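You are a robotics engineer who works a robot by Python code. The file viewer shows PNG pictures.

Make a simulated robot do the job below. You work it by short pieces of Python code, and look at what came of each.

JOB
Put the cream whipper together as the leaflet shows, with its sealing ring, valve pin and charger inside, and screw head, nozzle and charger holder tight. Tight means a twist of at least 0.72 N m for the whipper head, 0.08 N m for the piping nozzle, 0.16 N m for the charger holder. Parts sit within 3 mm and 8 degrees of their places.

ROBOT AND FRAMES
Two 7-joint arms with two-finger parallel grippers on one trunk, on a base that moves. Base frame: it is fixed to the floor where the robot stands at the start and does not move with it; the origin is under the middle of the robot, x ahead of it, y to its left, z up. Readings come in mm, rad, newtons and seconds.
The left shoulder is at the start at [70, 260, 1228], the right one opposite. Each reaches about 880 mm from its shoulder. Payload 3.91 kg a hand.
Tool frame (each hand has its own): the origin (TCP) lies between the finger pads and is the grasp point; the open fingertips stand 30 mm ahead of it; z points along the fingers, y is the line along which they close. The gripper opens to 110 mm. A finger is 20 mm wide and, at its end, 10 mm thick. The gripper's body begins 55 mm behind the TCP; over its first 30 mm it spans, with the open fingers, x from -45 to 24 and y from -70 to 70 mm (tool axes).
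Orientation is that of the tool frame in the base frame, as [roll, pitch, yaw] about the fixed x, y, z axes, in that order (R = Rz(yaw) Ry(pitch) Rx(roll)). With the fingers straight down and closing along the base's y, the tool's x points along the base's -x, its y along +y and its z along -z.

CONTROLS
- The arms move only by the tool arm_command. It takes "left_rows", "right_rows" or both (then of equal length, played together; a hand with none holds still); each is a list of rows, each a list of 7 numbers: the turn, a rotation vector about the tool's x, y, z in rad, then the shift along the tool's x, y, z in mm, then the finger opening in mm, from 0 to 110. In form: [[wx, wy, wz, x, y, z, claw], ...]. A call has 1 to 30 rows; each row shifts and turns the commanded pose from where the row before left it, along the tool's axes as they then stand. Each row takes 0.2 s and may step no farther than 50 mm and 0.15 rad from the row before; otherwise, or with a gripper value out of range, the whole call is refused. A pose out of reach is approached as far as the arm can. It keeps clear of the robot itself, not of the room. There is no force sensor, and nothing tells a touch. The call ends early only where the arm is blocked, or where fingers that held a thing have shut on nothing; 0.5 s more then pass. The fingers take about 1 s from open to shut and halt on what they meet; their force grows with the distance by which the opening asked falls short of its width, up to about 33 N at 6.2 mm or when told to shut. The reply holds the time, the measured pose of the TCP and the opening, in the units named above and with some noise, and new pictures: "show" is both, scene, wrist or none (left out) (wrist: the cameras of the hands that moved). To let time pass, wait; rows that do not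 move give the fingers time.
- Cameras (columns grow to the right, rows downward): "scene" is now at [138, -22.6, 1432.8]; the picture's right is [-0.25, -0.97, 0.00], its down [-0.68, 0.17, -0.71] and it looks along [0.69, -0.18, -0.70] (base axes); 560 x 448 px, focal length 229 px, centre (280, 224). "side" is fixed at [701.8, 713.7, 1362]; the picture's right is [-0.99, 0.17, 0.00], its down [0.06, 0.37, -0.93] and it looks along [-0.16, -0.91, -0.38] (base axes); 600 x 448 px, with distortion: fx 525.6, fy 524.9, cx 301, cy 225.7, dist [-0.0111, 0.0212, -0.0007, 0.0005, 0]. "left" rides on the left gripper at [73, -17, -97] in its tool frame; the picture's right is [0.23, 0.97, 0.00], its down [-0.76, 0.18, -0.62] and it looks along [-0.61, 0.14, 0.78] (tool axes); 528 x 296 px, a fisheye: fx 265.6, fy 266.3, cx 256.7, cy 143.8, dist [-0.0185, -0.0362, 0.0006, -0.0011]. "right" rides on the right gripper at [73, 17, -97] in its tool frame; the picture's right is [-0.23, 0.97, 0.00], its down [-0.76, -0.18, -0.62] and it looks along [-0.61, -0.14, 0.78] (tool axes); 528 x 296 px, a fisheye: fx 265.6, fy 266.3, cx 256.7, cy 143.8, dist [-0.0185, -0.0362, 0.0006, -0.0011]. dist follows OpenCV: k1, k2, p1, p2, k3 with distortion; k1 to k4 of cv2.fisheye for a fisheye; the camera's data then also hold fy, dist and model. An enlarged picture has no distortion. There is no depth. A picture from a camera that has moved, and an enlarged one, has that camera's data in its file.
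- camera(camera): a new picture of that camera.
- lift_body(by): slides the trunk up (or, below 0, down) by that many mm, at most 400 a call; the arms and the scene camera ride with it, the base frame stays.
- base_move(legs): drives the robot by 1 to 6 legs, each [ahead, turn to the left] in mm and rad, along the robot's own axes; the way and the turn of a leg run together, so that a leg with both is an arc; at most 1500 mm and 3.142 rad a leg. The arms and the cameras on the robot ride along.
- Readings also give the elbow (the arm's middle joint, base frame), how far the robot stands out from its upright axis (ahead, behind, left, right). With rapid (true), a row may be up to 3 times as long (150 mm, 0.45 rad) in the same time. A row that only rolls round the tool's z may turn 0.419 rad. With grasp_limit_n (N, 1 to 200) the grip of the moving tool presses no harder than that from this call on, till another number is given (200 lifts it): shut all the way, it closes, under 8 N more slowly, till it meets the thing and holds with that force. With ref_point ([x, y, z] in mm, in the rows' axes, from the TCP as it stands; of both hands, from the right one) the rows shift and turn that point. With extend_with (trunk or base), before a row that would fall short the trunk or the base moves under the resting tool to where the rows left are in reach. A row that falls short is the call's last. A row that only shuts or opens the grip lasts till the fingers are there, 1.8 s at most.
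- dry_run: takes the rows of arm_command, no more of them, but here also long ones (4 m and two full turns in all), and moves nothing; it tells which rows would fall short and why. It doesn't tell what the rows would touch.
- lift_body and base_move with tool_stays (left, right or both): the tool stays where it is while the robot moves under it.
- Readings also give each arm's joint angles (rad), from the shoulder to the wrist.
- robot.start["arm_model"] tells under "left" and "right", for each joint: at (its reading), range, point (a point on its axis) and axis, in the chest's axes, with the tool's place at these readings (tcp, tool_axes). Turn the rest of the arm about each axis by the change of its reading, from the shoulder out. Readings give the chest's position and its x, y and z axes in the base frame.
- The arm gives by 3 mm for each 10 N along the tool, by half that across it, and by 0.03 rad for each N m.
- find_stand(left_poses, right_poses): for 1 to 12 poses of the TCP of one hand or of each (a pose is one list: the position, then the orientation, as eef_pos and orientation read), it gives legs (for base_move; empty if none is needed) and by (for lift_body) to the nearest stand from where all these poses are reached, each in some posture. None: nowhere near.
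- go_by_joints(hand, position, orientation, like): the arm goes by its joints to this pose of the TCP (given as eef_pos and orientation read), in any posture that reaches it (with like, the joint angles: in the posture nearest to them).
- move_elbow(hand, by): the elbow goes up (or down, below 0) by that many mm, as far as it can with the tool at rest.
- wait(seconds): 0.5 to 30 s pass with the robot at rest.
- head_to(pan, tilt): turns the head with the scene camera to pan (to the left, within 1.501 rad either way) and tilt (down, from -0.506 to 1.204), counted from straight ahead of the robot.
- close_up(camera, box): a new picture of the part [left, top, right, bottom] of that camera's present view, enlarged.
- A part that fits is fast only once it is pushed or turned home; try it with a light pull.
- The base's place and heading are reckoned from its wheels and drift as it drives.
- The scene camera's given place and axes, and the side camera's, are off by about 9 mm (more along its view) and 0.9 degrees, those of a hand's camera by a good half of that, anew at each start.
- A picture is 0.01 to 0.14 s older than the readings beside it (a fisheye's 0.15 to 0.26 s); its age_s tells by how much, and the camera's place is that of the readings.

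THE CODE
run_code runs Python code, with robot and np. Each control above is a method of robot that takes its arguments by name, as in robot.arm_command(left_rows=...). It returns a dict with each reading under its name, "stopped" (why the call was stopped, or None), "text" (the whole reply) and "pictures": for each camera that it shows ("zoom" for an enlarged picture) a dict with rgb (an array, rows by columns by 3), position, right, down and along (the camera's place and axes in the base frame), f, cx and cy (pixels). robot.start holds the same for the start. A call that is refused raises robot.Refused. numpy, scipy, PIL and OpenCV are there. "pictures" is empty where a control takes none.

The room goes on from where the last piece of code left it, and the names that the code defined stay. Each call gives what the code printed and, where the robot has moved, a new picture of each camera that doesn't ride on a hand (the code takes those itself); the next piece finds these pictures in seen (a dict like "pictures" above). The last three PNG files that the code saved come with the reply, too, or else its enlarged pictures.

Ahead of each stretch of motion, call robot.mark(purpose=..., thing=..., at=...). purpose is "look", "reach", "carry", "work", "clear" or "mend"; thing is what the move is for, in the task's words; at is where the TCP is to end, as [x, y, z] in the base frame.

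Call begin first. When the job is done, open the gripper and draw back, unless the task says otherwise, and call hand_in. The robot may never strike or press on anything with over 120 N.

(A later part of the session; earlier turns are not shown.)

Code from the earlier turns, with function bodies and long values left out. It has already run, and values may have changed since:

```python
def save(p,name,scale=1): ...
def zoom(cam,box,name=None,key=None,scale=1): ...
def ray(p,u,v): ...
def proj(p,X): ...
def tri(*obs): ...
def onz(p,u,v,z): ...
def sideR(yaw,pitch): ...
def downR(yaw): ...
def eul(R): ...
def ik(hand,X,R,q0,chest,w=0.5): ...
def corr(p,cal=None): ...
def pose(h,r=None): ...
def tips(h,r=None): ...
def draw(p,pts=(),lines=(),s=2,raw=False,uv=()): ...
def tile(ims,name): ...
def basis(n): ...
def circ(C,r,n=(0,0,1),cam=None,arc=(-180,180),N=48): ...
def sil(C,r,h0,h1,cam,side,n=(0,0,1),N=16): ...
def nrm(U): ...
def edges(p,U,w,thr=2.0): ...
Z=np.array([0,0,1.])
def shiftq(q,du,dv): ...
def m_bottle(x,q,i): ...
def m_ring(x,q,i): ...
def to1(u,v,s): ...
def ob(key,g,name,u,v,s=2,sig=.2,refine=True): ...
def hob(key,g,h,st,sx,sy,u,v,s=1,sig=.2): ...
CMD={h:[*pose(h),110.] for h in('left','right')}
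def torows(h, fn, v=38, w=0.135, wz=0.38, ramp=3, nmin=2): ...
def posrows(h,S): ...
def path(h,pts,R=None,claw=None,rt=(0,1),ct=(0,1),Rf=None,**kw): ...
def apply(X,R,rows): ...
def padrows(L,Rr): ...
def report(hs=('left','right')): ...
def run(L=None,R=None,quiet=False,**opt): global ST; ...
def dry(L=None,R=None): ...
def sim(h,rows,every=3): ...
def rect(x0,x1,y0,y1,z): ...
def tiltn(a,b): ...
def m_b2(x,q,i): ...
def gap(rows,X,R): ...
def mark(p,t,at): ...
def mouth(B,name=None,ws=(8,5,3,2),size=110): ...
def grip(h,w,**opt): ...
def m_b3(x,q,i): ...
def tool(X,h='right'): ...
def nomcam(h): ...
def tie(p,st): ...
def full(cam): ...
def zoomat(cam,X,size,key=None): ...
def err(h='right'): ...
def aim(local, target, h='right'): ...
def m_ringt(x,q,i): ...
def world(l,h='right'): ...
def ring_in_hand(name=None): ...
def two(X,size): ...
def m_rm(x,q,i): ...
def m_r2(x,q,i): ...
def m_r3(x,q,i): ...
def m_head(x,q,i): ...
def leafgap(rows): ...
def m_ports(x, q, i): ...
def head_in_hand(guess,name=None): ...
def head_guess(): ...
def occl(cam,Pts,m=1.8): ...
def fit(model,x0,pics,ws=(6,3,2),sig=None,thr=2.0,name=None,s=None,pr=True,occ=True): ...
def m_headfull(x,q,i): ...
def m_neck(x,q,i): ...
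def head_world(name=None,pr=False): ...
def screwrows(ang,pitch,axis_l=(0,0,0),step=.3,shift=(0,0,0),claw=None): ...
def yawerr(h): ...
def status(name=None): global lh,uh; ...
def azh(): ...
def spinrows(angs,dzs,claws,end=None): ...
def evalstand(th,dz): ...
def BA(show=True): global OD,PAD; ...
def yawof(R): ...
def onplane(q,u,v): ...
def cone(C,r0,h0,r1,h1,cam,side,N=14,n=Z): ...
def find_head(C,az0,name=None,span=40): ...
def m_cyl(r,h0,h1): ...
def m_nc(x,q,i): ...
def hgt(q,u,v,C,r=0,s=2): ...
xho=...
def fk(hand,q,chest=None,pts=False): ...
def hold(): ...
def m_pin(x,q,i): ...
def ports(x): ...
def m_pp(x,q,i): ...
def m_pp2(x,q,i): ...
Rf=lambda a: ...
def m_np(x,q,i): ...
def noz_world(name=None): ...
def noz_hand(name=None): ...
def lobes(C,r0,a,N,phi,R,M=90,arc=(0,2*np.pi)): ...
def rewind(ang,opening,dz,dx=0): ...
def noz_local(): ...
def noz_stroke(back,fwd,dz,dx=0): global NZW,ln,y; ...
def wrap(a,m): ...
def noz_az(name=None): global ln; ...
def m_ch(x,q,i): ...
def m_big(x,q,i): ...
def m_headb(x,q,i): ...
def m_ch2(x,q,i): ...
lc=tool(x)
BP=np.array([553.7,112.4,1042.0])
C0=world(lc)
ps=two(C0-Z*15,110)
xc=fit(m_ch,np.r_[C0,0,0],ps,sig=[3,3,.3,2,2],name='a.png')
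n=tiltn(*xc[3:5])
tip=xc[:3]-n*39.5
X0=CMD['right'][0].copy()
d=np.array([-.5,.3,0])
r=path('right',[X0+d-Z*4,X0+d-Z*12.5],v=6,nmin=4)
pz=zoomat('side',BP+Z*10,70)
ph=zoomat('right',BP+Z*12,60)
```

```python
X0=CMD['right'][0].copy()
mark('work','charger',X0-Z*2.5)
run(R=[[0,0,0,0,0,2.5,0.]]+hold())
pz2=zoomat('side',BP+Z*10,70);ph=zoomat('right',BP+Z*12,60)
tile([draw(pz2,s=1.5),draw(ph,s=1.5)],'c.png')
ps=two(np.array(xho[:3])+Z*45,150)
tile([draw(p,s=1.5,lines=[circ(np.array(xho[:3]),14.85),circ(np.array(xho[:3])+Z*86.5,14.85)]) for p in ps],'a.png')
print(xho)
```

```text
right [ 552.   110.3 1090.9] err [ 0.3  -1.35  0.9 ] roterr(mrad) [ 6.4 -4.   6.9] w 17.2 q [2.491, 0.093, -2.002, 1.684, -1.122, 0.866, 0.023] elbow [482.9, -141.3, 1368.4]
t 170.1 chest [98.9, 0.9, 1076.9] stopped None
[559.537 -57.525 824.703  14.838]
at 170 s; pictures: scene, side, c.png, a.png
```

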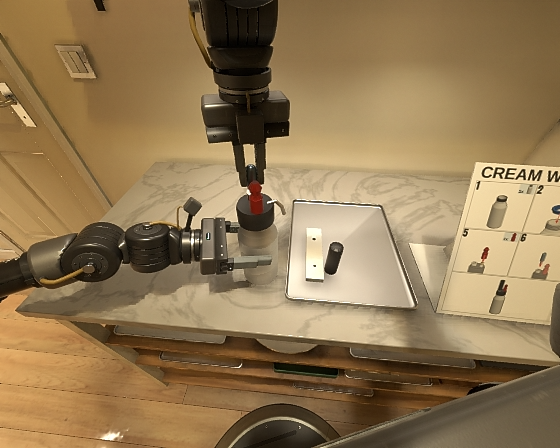

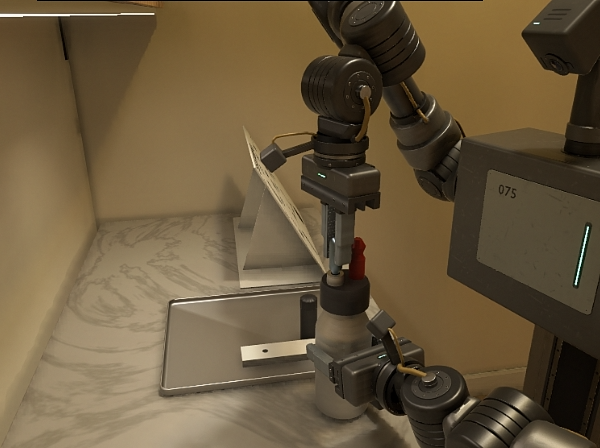

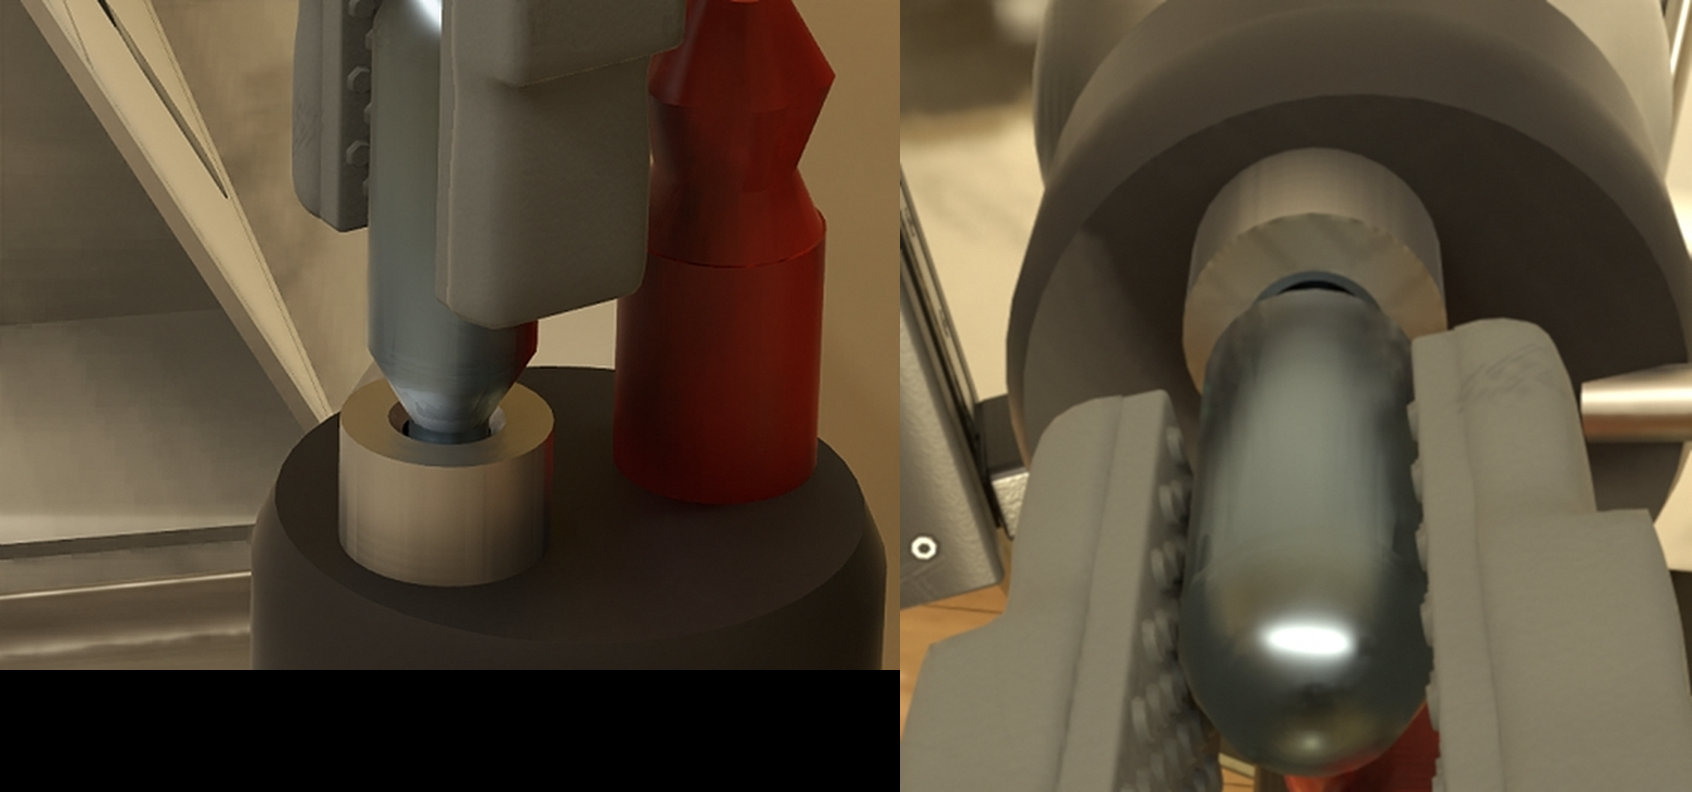

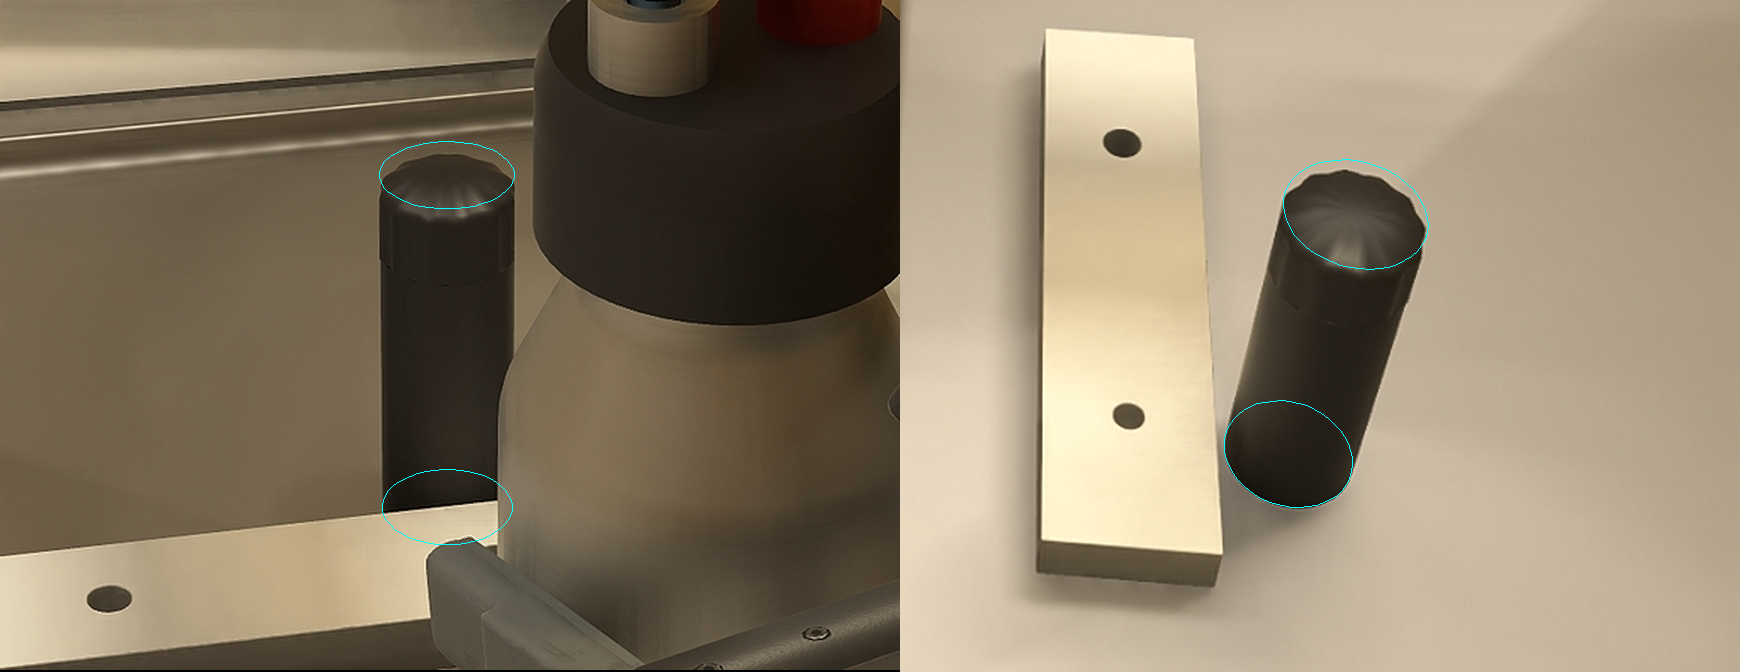

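```python
X0=CMD['right'][0].copy();H0=np.array(xho[:3])
G=np.array([H0[0],H0[1],918.])
sv=list(CMD['right']);CMD['right'][2]=40.
rr=path('right',[X0+Z*36,X0+[1,-14,50],[556,20,1122],[559.3,-48,1050],[G[0],G[1],975],G],R=downR(np.radians(240)),claw=50,rt=(.15,.8),ct=(.2,.6))
CMD['right']=sv
dry(R=rr);sim('right',rr,2);print(leafgap(rr))
# clearance of hand boxes against whipper points
OB=np.concatenate([circ([553.7,112.4,z],9,N=12) for z in(1050,1070,1094)]+[circ([521.1,100,z],11,N=12) for z in(1050,1070,1084)]+[circ([539,107,z],r,N=16) for z,r in((1028,34),(1000,34),(950,41),(900,41))]+[np.linspace([545,85,1036],[551,46,1030],8),np.linspace([551,46,1030],[551,46,990],4)])
def handgap(rows,OB=OB):
    o=[]
    for X,R,c in apply(*CMD['right'][:2],rows):
        w=max(c,30)/2;L=(OB-X)@R
        B=[([-11,w,-55],[11,w+16,30]),([-11,-w-16,-55],[11,-w,30]),([-45,-70,-130],[24,70,-55]),([24,-5,-135],[110,40,-82])]
        o.append(min(np.linalg.norm(np.maximum(0,np.maximum(np.array(lo)-L,L-np.array(hi))),axis=1).min() for lo,hi in B))
    return np.round(o)
print(handgap(rr))
```

```text
rows 12
every row is in reach
0 [ 552.  112. 1102.] [ 2.51  0.08 -2.01  1.65 -1.14  0.91 -0.  ] 0.0 [ 475. -140. 1376.]
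2 [ 554.   80. 1139.] [ 2.61  0.13 -2.06  1.66 -1.16  0.99 -0.15] 0.0 [ 455. -166. 1395.]
4 [ 556.   10. 1117.] [ 2.64  0.31 -2.09  1.89 -1.12  0.91 -0.32] 0.0 [ 466. -237. 1392.]
6 [ 559.  -42. 1065.] [ 2.6   0.46 -2.14  2.1  -1.07  0.76 -0.47] 0.0 [ 486. -286. 1370.]
8 [560. -57. 992.] [ 2.48  0.5  -2.18  2.23 -1.    0.55 -0.62] 0.0 [ 521. -290. 1338.]
10 [560. -58. 930.] [ 2.34  0.49 -2.22  2.28 -0.96  0.36 -0.58] 0.0 [ 553. -274. 1305.]
11 [560. -58. 918.] [ 2.32  0.48 -2.23  2.29 -0.96  0.33 -0.58] 0.0 [ 559. -271. 1298.]
[309. 319. 319. 312. 294. 263. 237. 225. 218. 217. 212. 204.]
[11. 11. 15. 23. 46. 46. 54. 68. 63. 55. 54. 54.]
at 170 s; pictures: scene, side
```

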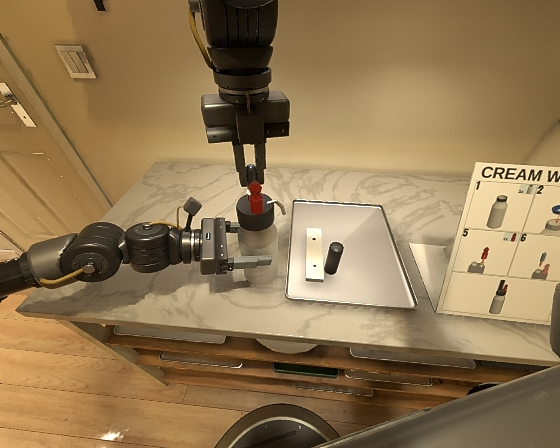

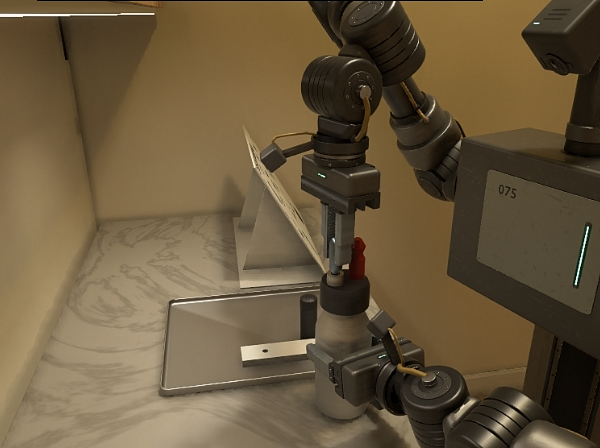

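```python
mark('clear','charger',X0+Z*55)
grip('right',38,quiet=True)
mark('reach','charger holder',G)
rr=path('right',[X0+Z*52,X0+[1,-22,68],[556,15,1132],[559.3,-48,1055],[G[0],G[1],985],G],R=downR(np.radians(240)),claw=50,rt=(.2,.8),ct=(.25,.6),v=32)
print(handgap(rr));print([tuple(np.round(a[0])) for a in apply(*CMD['right'][:2],rr)])
run(R=rr+[[0.]*6+[50.]])
ps=two(H0+Z*60,130);ph=zoomat('right',H0+Z*65,90)
L=[circ(H0,14.85),circ(H0+Z*83.5,14.85)]
tile([draw(p,s=1.1,lines=L,pts=tips('right')) for p in ps+[ph]],'a.png')
pc=two(BP+Z*25,100);tile([draw(p,s=1.4,lines=[[BP,BP+Z*60]]) for p in pc],'b.png')
```

```text
[10. 10. 26. 33. 31. 43. 60. 51. 55. 66. 68. 62. 54. 54. 54.]
[(np.float64(552.0), np.float64(112.0), np.float64(1100.0)), (np.float64(552.0), np.float64(112.0), np.float64(1121.0)), (np.float64(552.0), np.float64(107.0), np.float64(1150.0)), (np.float64(553.0), np.float64(78.0), np.float64(1157.0)), (np.float64(554.0), np.float64(49.0), np.float64(1148.0)), (np.float64(556.0), np.float64(21.0), np.float64(1135.0)), (np.float64(557.0), np.float64(-4.0), np.float64(1118.0)), (np.float64(558.0), np.float64(-26.0), np.float64(1096.0)), (np.float64(559.0), np.float64(-42.0), np.float64(1070.0)), (np.float64(559.0), np.float64(-51.0), np.float64(1041.0)), (np.float64(560.0), np.float64(-56.0), np.float64(1010.0)), (np.float64(560.0), np.float64(-58.0), np.float64(980.0)), (np.float64(560.0), np.float64(-58.0), np.float64(949.0)), (np.float64(560.0), np.float64(-58.0), np.float64(928.0)), (np.float64(560.0), np.float64(-58.0), np.float64(918.0))]
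right [559.9 -56.  913.6] err [ 0.363  1.525 -4.4  ] roterr(mrad) [ 2.3 -2.   4.8] w 49.9 q [2.283, 0.494, -2.19, 2.29, -0.991, 0.312, -0.574] elbow [564.6, -274.9, 1290.2]
t 174.3 chest [98.6, -0.4, 1077.0] stopped None
at 174 s; pictures: scene, side, a.png, b.png
```

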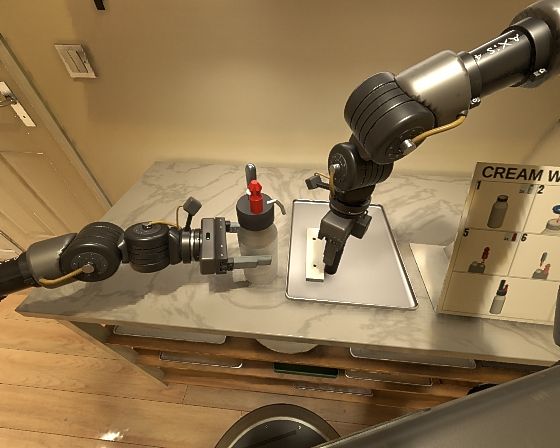

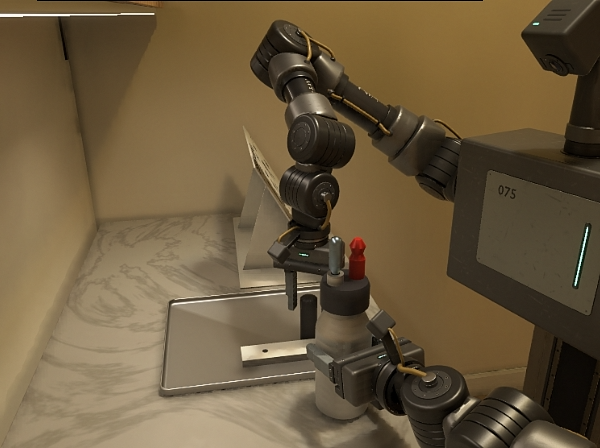

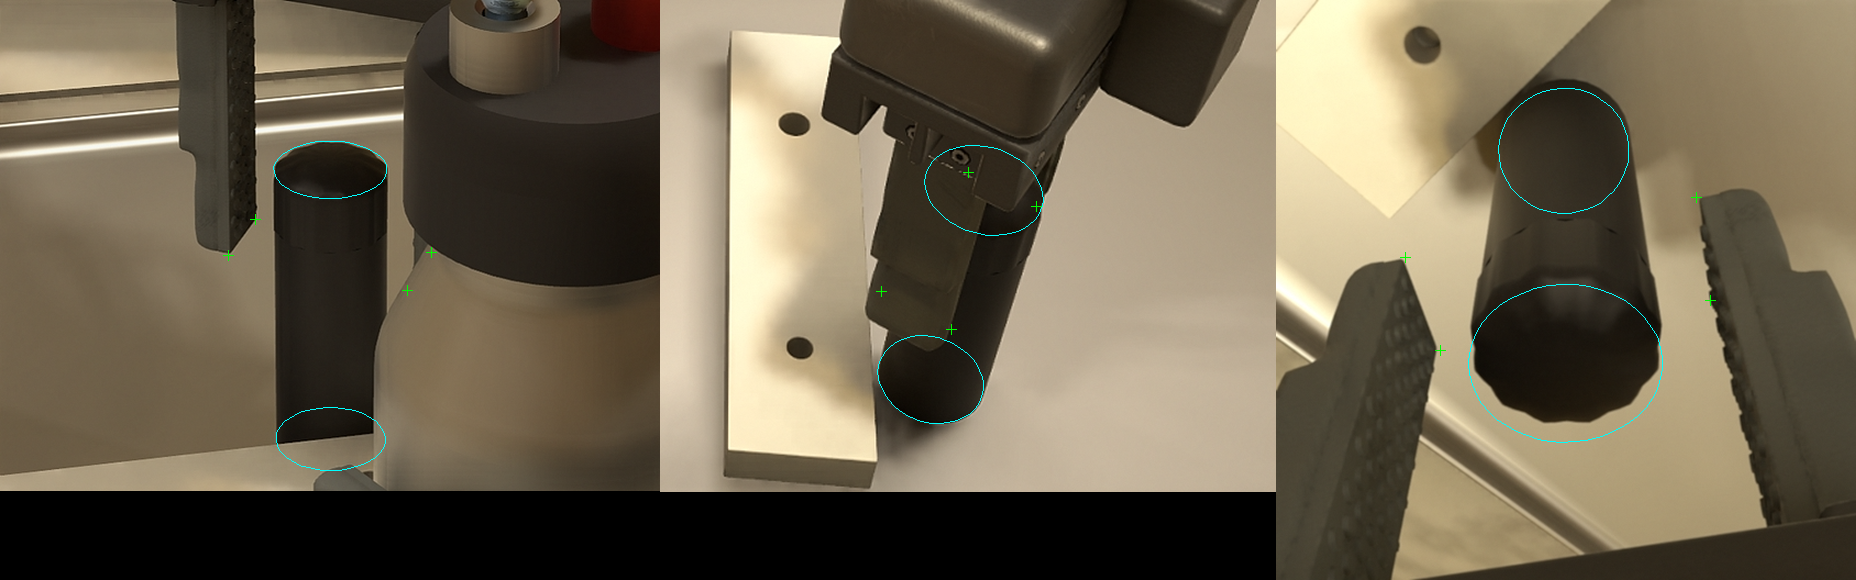

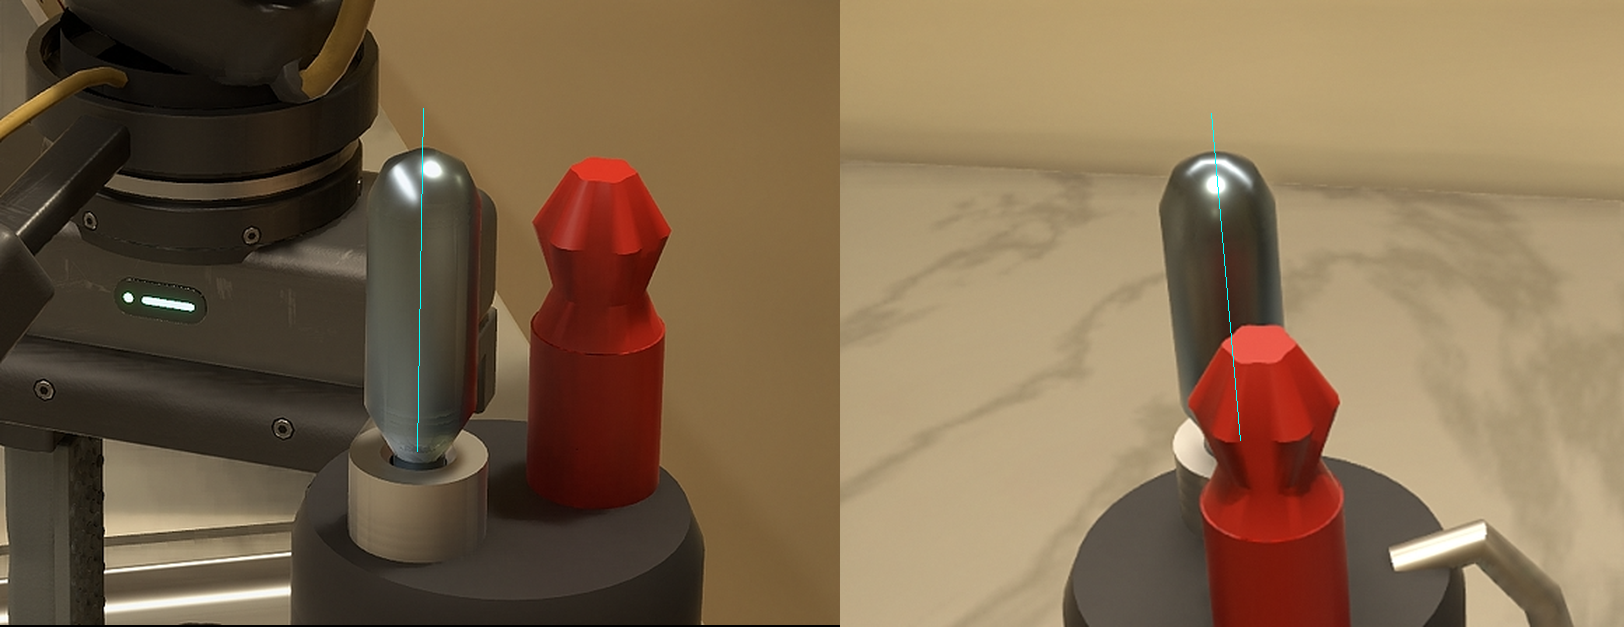

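```python
def m_ho(x,q,i):
    c=q['position'];C=x[:3];n=tiltn(*x[3:5]) if len(x)>3 else Z
    return [sil(C,14.85,3,64,c,s,n,N=24) for s in(1,-1)]+[circ(C,14.85,n,cam=c,arc=(-75,75),N=24)]
ph=zoomat('right',H0+Z*55,80)
x=fit(m_ho,H0,[ph],ws=(14,6,2),sig=[5,5,5],occ=False);print('tool',tool(x))
x=fit(m_ho,H0,[ph],ws=(14,6,2),sig=[5,5,.05],occ=False);print('tool',tool(x));xh=x
T,R=pose('right')
def m_top(x,q,i): return [lobes(np.r_[x[:2],x[2]],x[3],x[4],12,x[5]*.01,R,M=90,arc=(np.radians(110),np.radians(275)))]
best=[]
for ph0 in (0,13,26,39):
    xt=fit(m_top,[xh[0],xh[1],907.5,14.6,.35,ph0],[ph],ws=(10,5,2),sig=[.3,.3,3,1,.1,30],occ=False)
tile([draw(ph,lines=m_ho(xh,corr(ph),0)+m_top(xt,0,0))],'a.png');print(tool(xt[:3]))
# finger tip height from the side picture
pz=zoomat('side',tips('right')[2]*.5+H0*.5+Z*30,70);tile([draw(pz,pts=tips('right'),lines=[circ(H0+Z*67.5,15),circ(H0+Z*83,15)])],'b.png')
```

```text
fit [560.207 -57.147 820.624] n 71 med 0.24 in 0.97
tool [-1.123  0.78  92.974]
fit [561.075 -56.361 824.696] n 71 med 0.58 in 0.61
tool [ 0.002  1.146 88.905]
fit [560.893 -56.18  906.132  14.278   0.346  -5.06 ] n 90 med 0.21 in 0.98
fit [560.911 -56.174 906.015  14.377  -0.21   21.397] n 90 med 0.37 in 0.86
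fit [560.907 -56.17  906.016  14.376  -0.212  21.437] n 90 med 0.36 in 0.82
fit [560.894 -56.181 906.132  14.277   0.345  47.332] n 90 med 0.22 in 0.98
[0.313 0.948 7.47 ]
at 174 s; pictures: a.png, b.png
```

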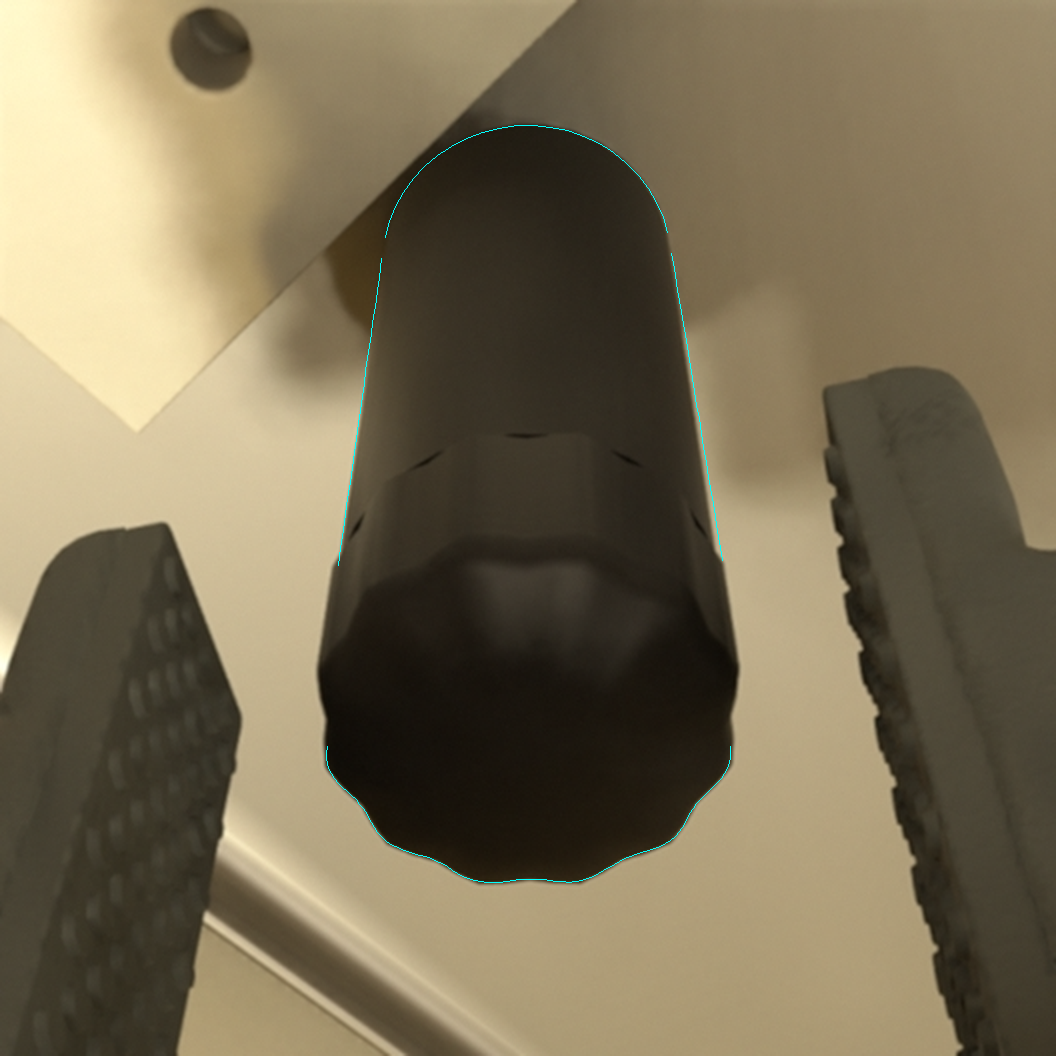

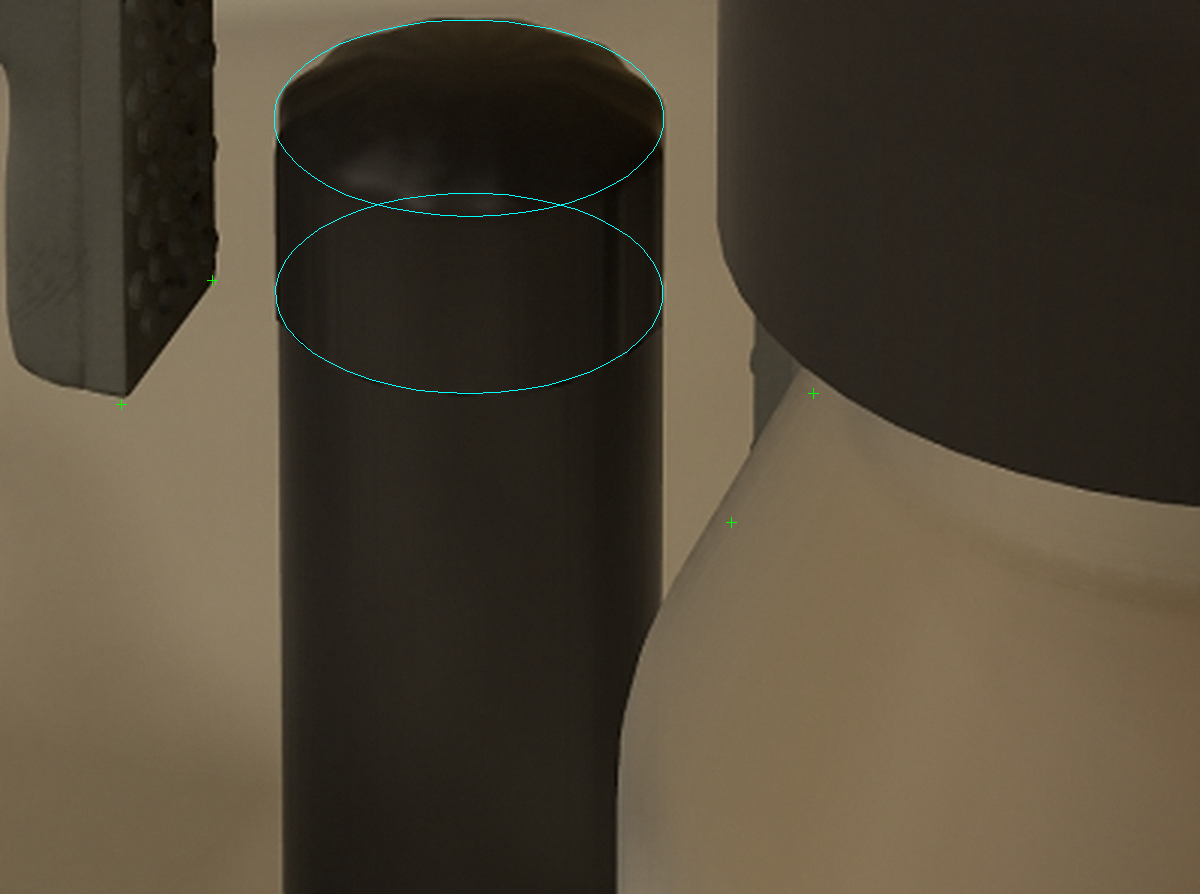

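```python
mark('reach','charger holder',G+Z*2)
run(R=[[0,0,0,-.3,.8,-2,0.]],grasp_limit_n=20)
ph=zoomat('right',H0+Z*55,80)
x=fit(m_ho,H0,[ph],ws=(14,6,2),sig=[5,5,5],occ=False,name='a.png');print('tool',tool(x))
X0=CMD['right'][0].copy()
Hv=np.array([BP[0],BP[1],1199.])
Rf=lambda a:downR(np.radians(240+(360-240)*a))
rr=path('right',[X0+Z*50,[559,-50,1060],[557,-5,1165],[555,55,1205],Hv],Rf=Rf,rt=(.15,.97),v=32)
dry(R=rr);sim('right',rr,2);print(leafgap(rr));print(handgap(rr))
def holdgap(rows):
    o=[]
    for X,R,c in apply(*CMD['right'][:2],rows):
        L=OB-X;o.append(np.hypot(np.maximum(0,np.hypot(L[:,0],L[:,1])-15),np.maximum(0,np.maximum(-94-L[:,2],L[:,2]))).min())
    return np.round(o)
print(holdgap(rr))
print([j['range'] for j in robot.start['arm_model']['right']['joints']] if 'joints' in robot.start['arm_model']['right'] else robot.start['arm_model']['right'])
```

```text
right [559.9 -57.9 916. ] err [-0.18   0.285 -4.   ] roterr(mrad) [ 2.3 -2.   4.8] w 29.0 q [2.288, 0.499, -2.189, 2.29, -0.995, 0.319, -0.578] elbow [566.3, -272.6, 1289.5]
t 175.6 chest [98.6, -0.5, 1077.0] stopped None
fit [559.994 -59.403 823.585] n 68 med 0.24 in 0.97
tool [-1.536  0.773 92.412]
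rows 20
every row is in reach
0 [560. -58. 930.] [ 2.32  0.5  -2.18  2.28 -1.    0.36 -0.58] 0.0 [ 557. -278. 1298.]
2 [560. -58. 981.] [ 2.43  0.51 -2.14  2.24 -1.04  0.52 -0.64] 0.0 [ 532. -291. 1326.]
4 [ 560.  -55. 1021.] [ 2.52  0.5  -2.13  2.19 -1.06  0.63 -0.94] 0.0 [ 511. -295. 1346.]
6 [ 559.  -50. 1061.] [ 2.59  0.48 -2.12  2.12 -1.09  0.75 -1.25] 0.0 [ 490. -294. 1366.]
8 [ 558.  -40. 1100.] [ 2.67  0.43 -2.14  2.02 -1.11  0.86 -1.58] 0.0 [ 467. -284. 1385.]
10 [ 558.  -23. 1138.] [ 2.73  0.35 -2.17  1.9  -1.12  0.97 -1.91] 0.0 [ 443. -263. 1404.]
12 [ 557.   -1. 1169.] [ 2.78  0.25 -2.23  1.78 -1.09  1.08 -2.22] 0.0 [ 418. -235. 1419.]
14 [ 556.   31. 1197.] [ 2.82  0.12 -2.31  1.64 -1.03  1.2  -2.52] 0.0 [ 393. -195. 1430.]
16 [ 555.   68. 1205.] [ 2.82  0.02 -2.35  1.54 -0.93  1.27 -2.73] 0.0 [ 381. -158. 1429.]
18 [ 554.  102. 1202.] [ 2.79 -0.06 -2.37  1.46 -0.84  1.3  -2.86] 0.0 [ 379. -129. 1424.]
19 [ 554.  112. 1199.] [ 2.78 -0.08 -2.36  1.44 -0.84  1.3  -2.85] 0.0 [ 381. -120. 1421.]
[206. 217. 217. 219. 221. 225. 229. 236. 244. 254. 266. 280. 295. 313.
 323. 323. 323. 323. 323. 323.]
[55. 55. 62. 67. 57. 56. 65. 78. 83. 87. 93. 95. 89. 85. 84. 83. 81. 80.
 78. 75.]
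[108.  98.  90.  88.  86.  84.  81.  77.  71.  63.  56.  54.  56.  63.
  55.  42.  26.  16.  14.  11.]
{'at': [2.31605, 0.54489, -1.5797, 2.39616, -1.31423, 0.7011, -2.76931], 'range': [[-1.15192, 2.96706], [-0.40143, 2.56563], [-2.56563, 2.56563], [0.03491, 2.51327], [-1.46608, 1.46608], [-2.00713, 2.00713], [-3.00197, 3.00197]], 'point': [[69.8, -187.7, 0.1], [69.8, -260.1, 0.1], [141.2, -318.9, 65.9], [319.6, -429.7, 230.3], [295.4, -198.1, 205.7], [342.1, -179.8, 146.6], [342.2, -179.7, 91.6]], 'axis': [[0.0, -1.0, 0.0], [0.6783, 0.0, -0.7348], [0.6284, -0.5183, 0.5801], [-0.6749, 0.0076, 0.7379], [0.7105, 0.2768, 0.647], [-0.3641, 0.9314, 0.0013], [0.0018, 0.0021, -1.0]], 'slides': [False, False, False, False, False, False, False], 'tcp': [342.4, -179.4, -43.4], 'tool_axes': [[-1.0, -0.0003, -0.0018], [-0.0003, 1.0, 0.0021], [0.0018, 0.0021, -1.0]]}
at 176 s; pictures: scene, side, a.png
```

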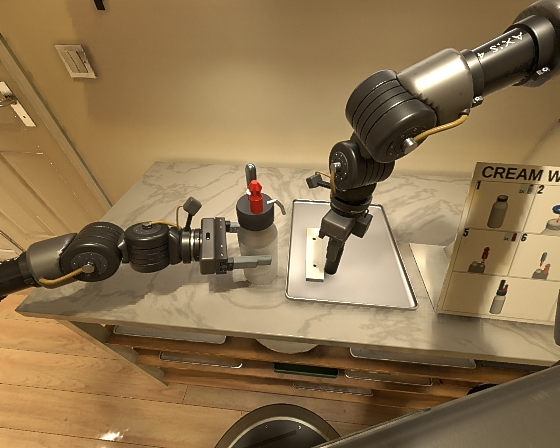

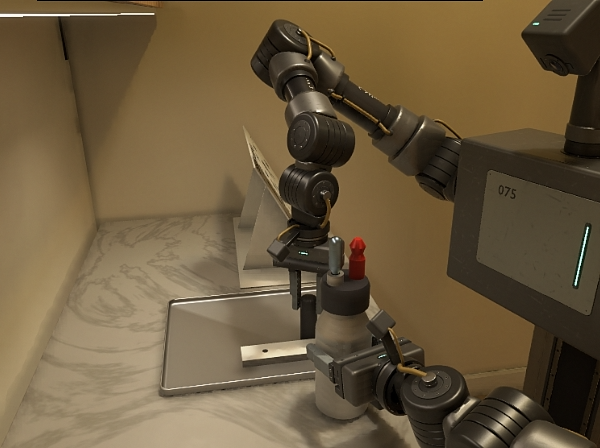

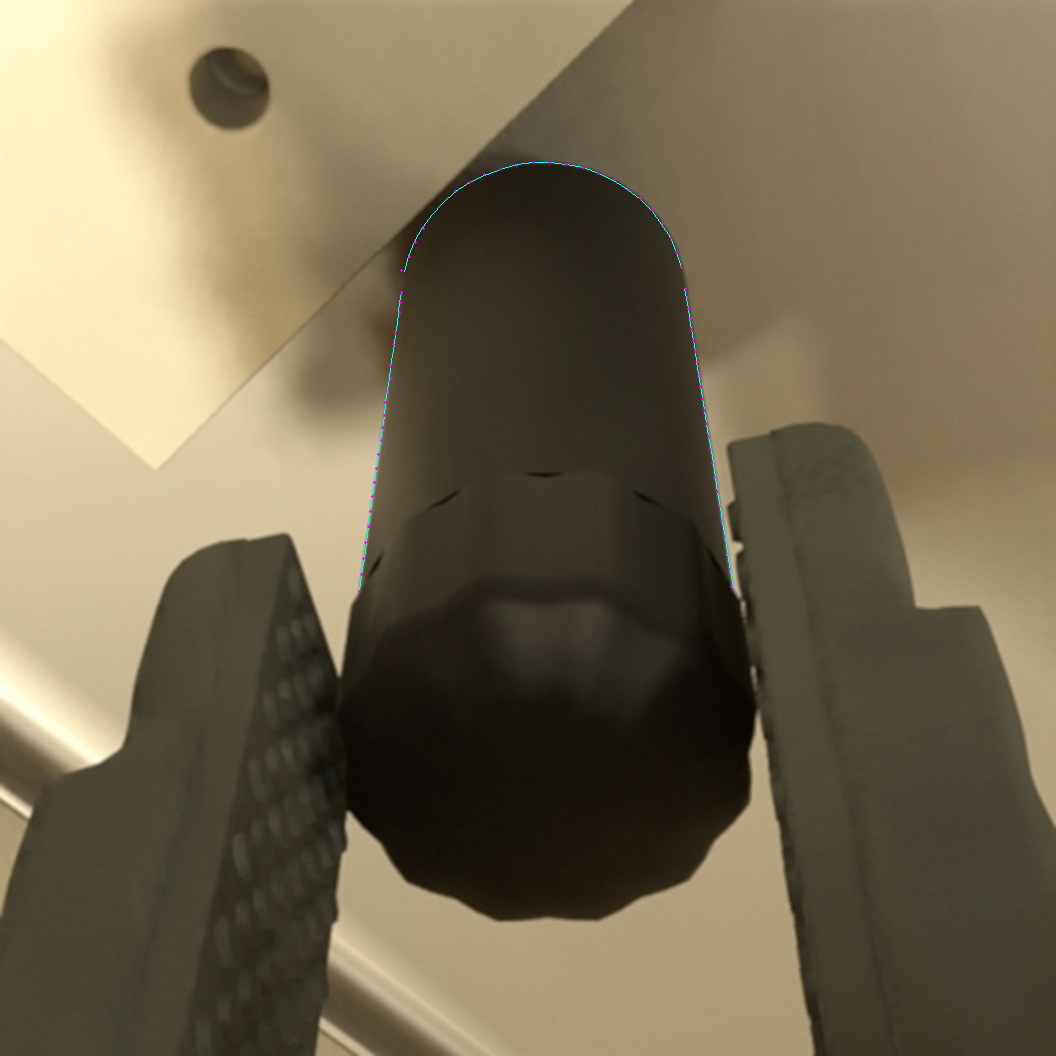

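```python
mark('carry','charger holder',Hv)
Rf=lambda a:downR(np.radians(240+(350-240)*a))
rr=path('right',[X0+Z*50,[559,-50,1060],[557,-5,1165],[555,55,1205],Hv],Rf=Rf,rt=(.12,.97),v=32)
run(R=rr+hold())
lh=np.array([-1,0,91.5])
ps=two(world(lh)+Z*10,150)
xo=fit(m_ho,np.r_[world(lh),0,0],ps,ws=(8,4,2),sig=[5,5,5,3,3],name='a.png');print(tool(xo[:3]))
ps=two(BP+Z*35,110)
xc=fit(lambda x,q,i:[sil(x[:3],8.9,-14 if i==0 else -3,18,q['position'],s,tiltn(*x[3:5]),N=20) for s in(1,-1)],np.r_[BP+Z*24,0,0],ps,sig=[3,3,.1,3,3],name='b.png')
```

```text
right [ 553.4  109.2 1198.1] err [-0.3 -3.2 -0.9] roterr(mrad) [ 1.1 -3.2  2.9] w 28.3 q [2.745, -0.058, -2.285, 1.421, -1.031, 1.265, -2.798] elbow [392.9, -120.9, 1414.9]
t 180.0 chest [98.6, -0.4, 1077.4] stopped None
fit [ 555.658  111.17  1104.725   -0.648   -0.743] n 134 med 0.2 in 0.98
[-1.608  2.178 93.384]
fit [ 553.575  112.516 1066.       0.419    0.239] n 80 med 0.02 in 1.0
at 180 s; pictures: scene, side, a.png, b.png
```

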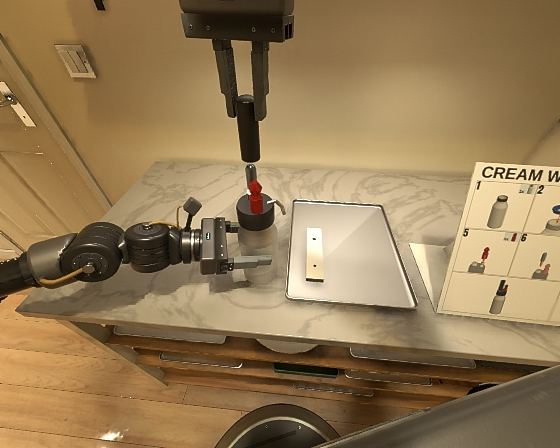

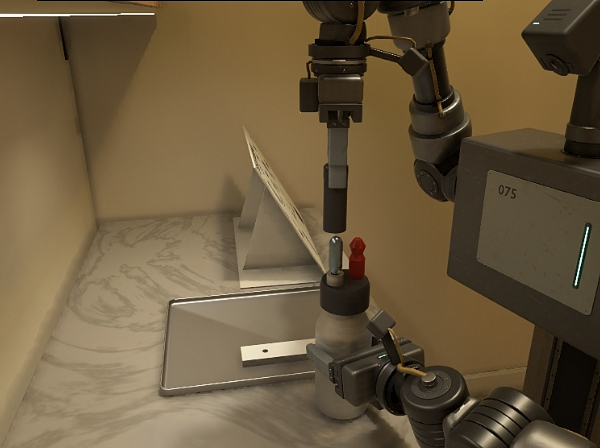

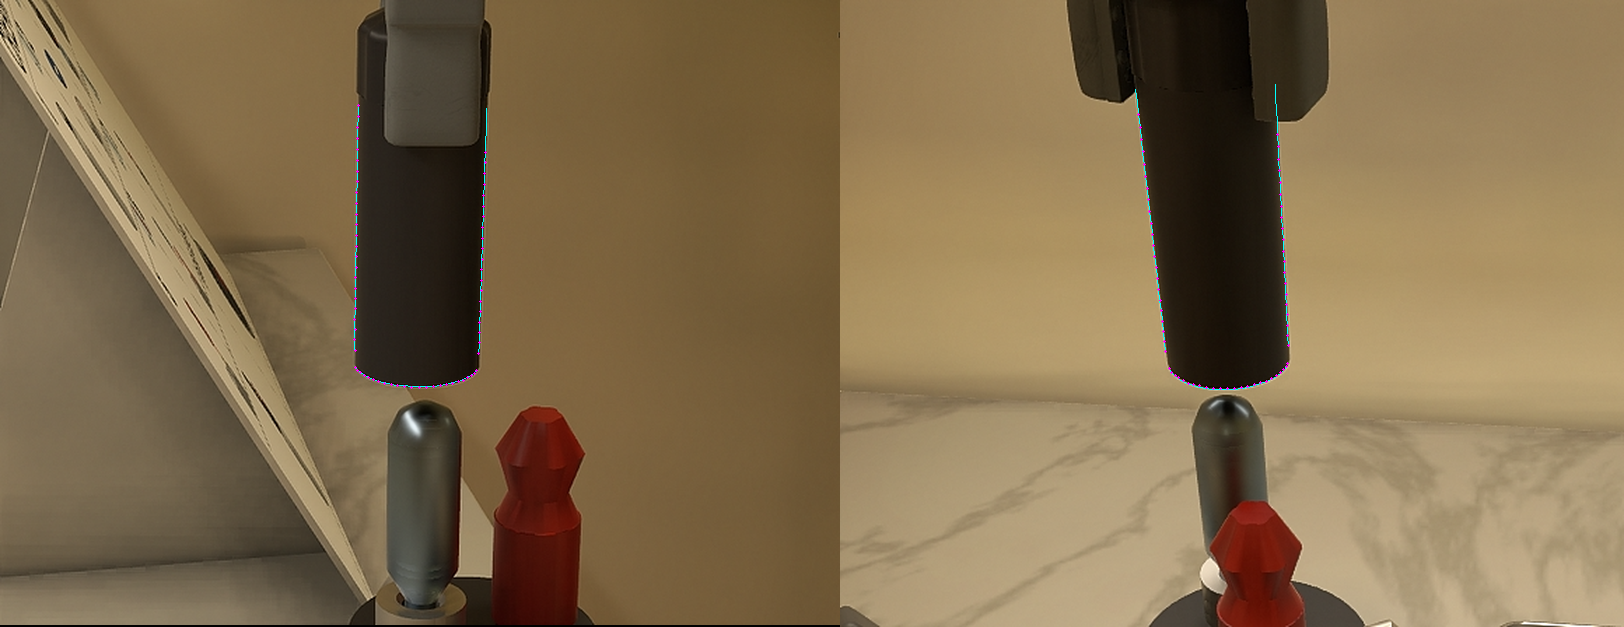

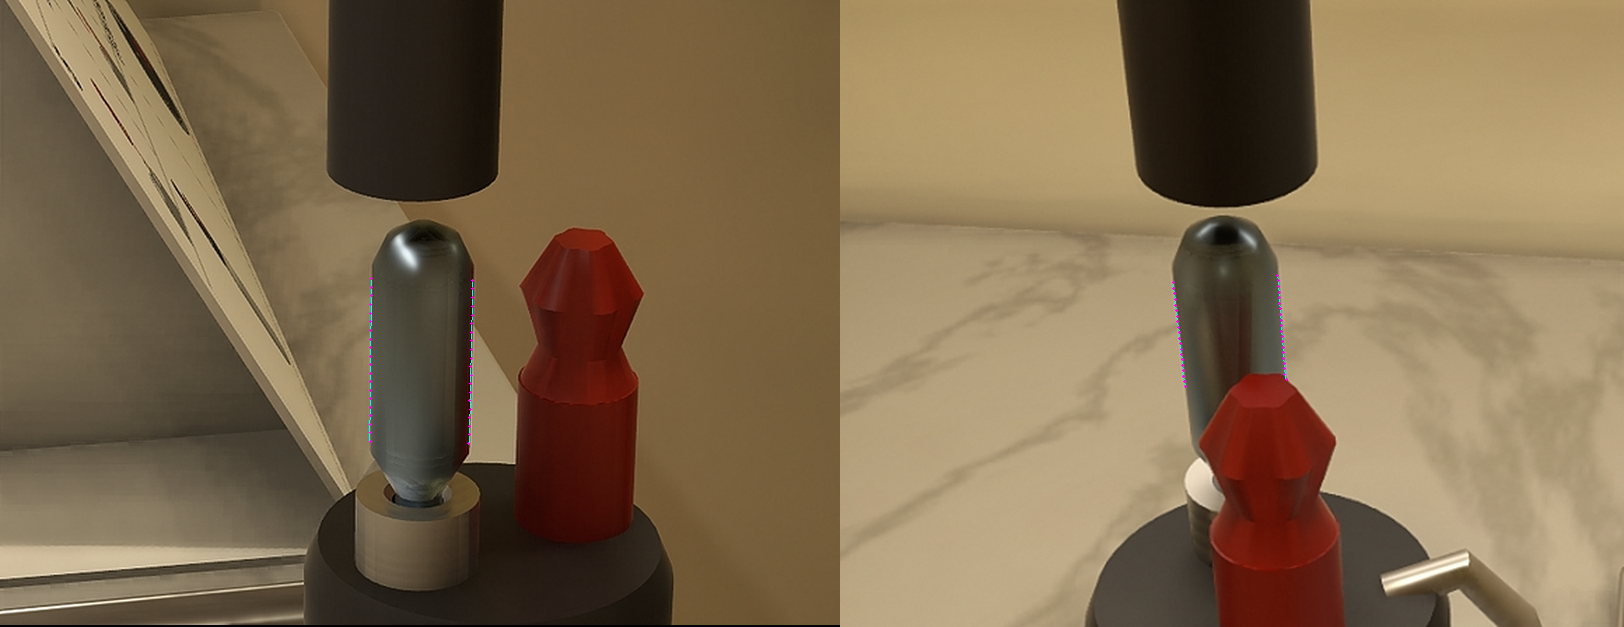

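```python
lh=tool(xo[:3])
X0=CMD['right'][0].copy();d=np.array([-2.,.6,0])
mark('carry','charger holder',X0+d-Z*72)
r=path('right',[X0+d-Z*9,X0+d-Z*56],v=14,nmin=4);print(len(r))
run(R=r+hold())
def see_ho(name='a.png',size=130):
    ps=two(world(lh)+Z*25,size)
    xo=fit(lambda x,q,i:m_ho(x,q,i) if i==0 else [sil(x[:3],14.85,30,64,q['position'],s,tiltn(*x[3:5]),N=24) for s in(1,-1)]+[sil(x[:3],14.85,2,30,q['position'],-1,tiltn(*x[3:5]),N=20)],np.r_[world(lh),0,0],ps,ws=(10,5,2),sig=[5,5,5,3,3],name=name);print('tool',tool(xo[:3]),'off',xo[:2]-BP[:2]);return xo
xo=see_ho()
pz=zoomat('side',BP,60);xb=fit(lambda x,q,i:[sil(x,11.25,-12,-3,q['position'],s,N=12) for s in(1,-1)],BP,[pz],sig=[2,.05,.05],name='b.png')
```

```text
7
right [ 552.6  111.6 1139.2] err [ 0.9 -1.4 -3.8] roterr(mrad) [ 1.  -3.2  0.9] w 28.3 q [2.641, 0.028, -2.152, 1.59, -1.009, 1.056, -2.637] elbow [434.1, -136.9, 1402.0]
t 181.7 chest [98.7, -0.4, 1077.4] stopped None
fit [ 552.742  112.555 1047.326   -0.456   -0.555] n 126 med 0.05 in 0.99
tool [ 0.301  0.819 91.875] off [-0.958  0.155]
fit [ 553.697  112.399 1042.   ] n 24 med 0.26 in 1.0
at 182 s; pictures: scene, side, a.png, b.png
```

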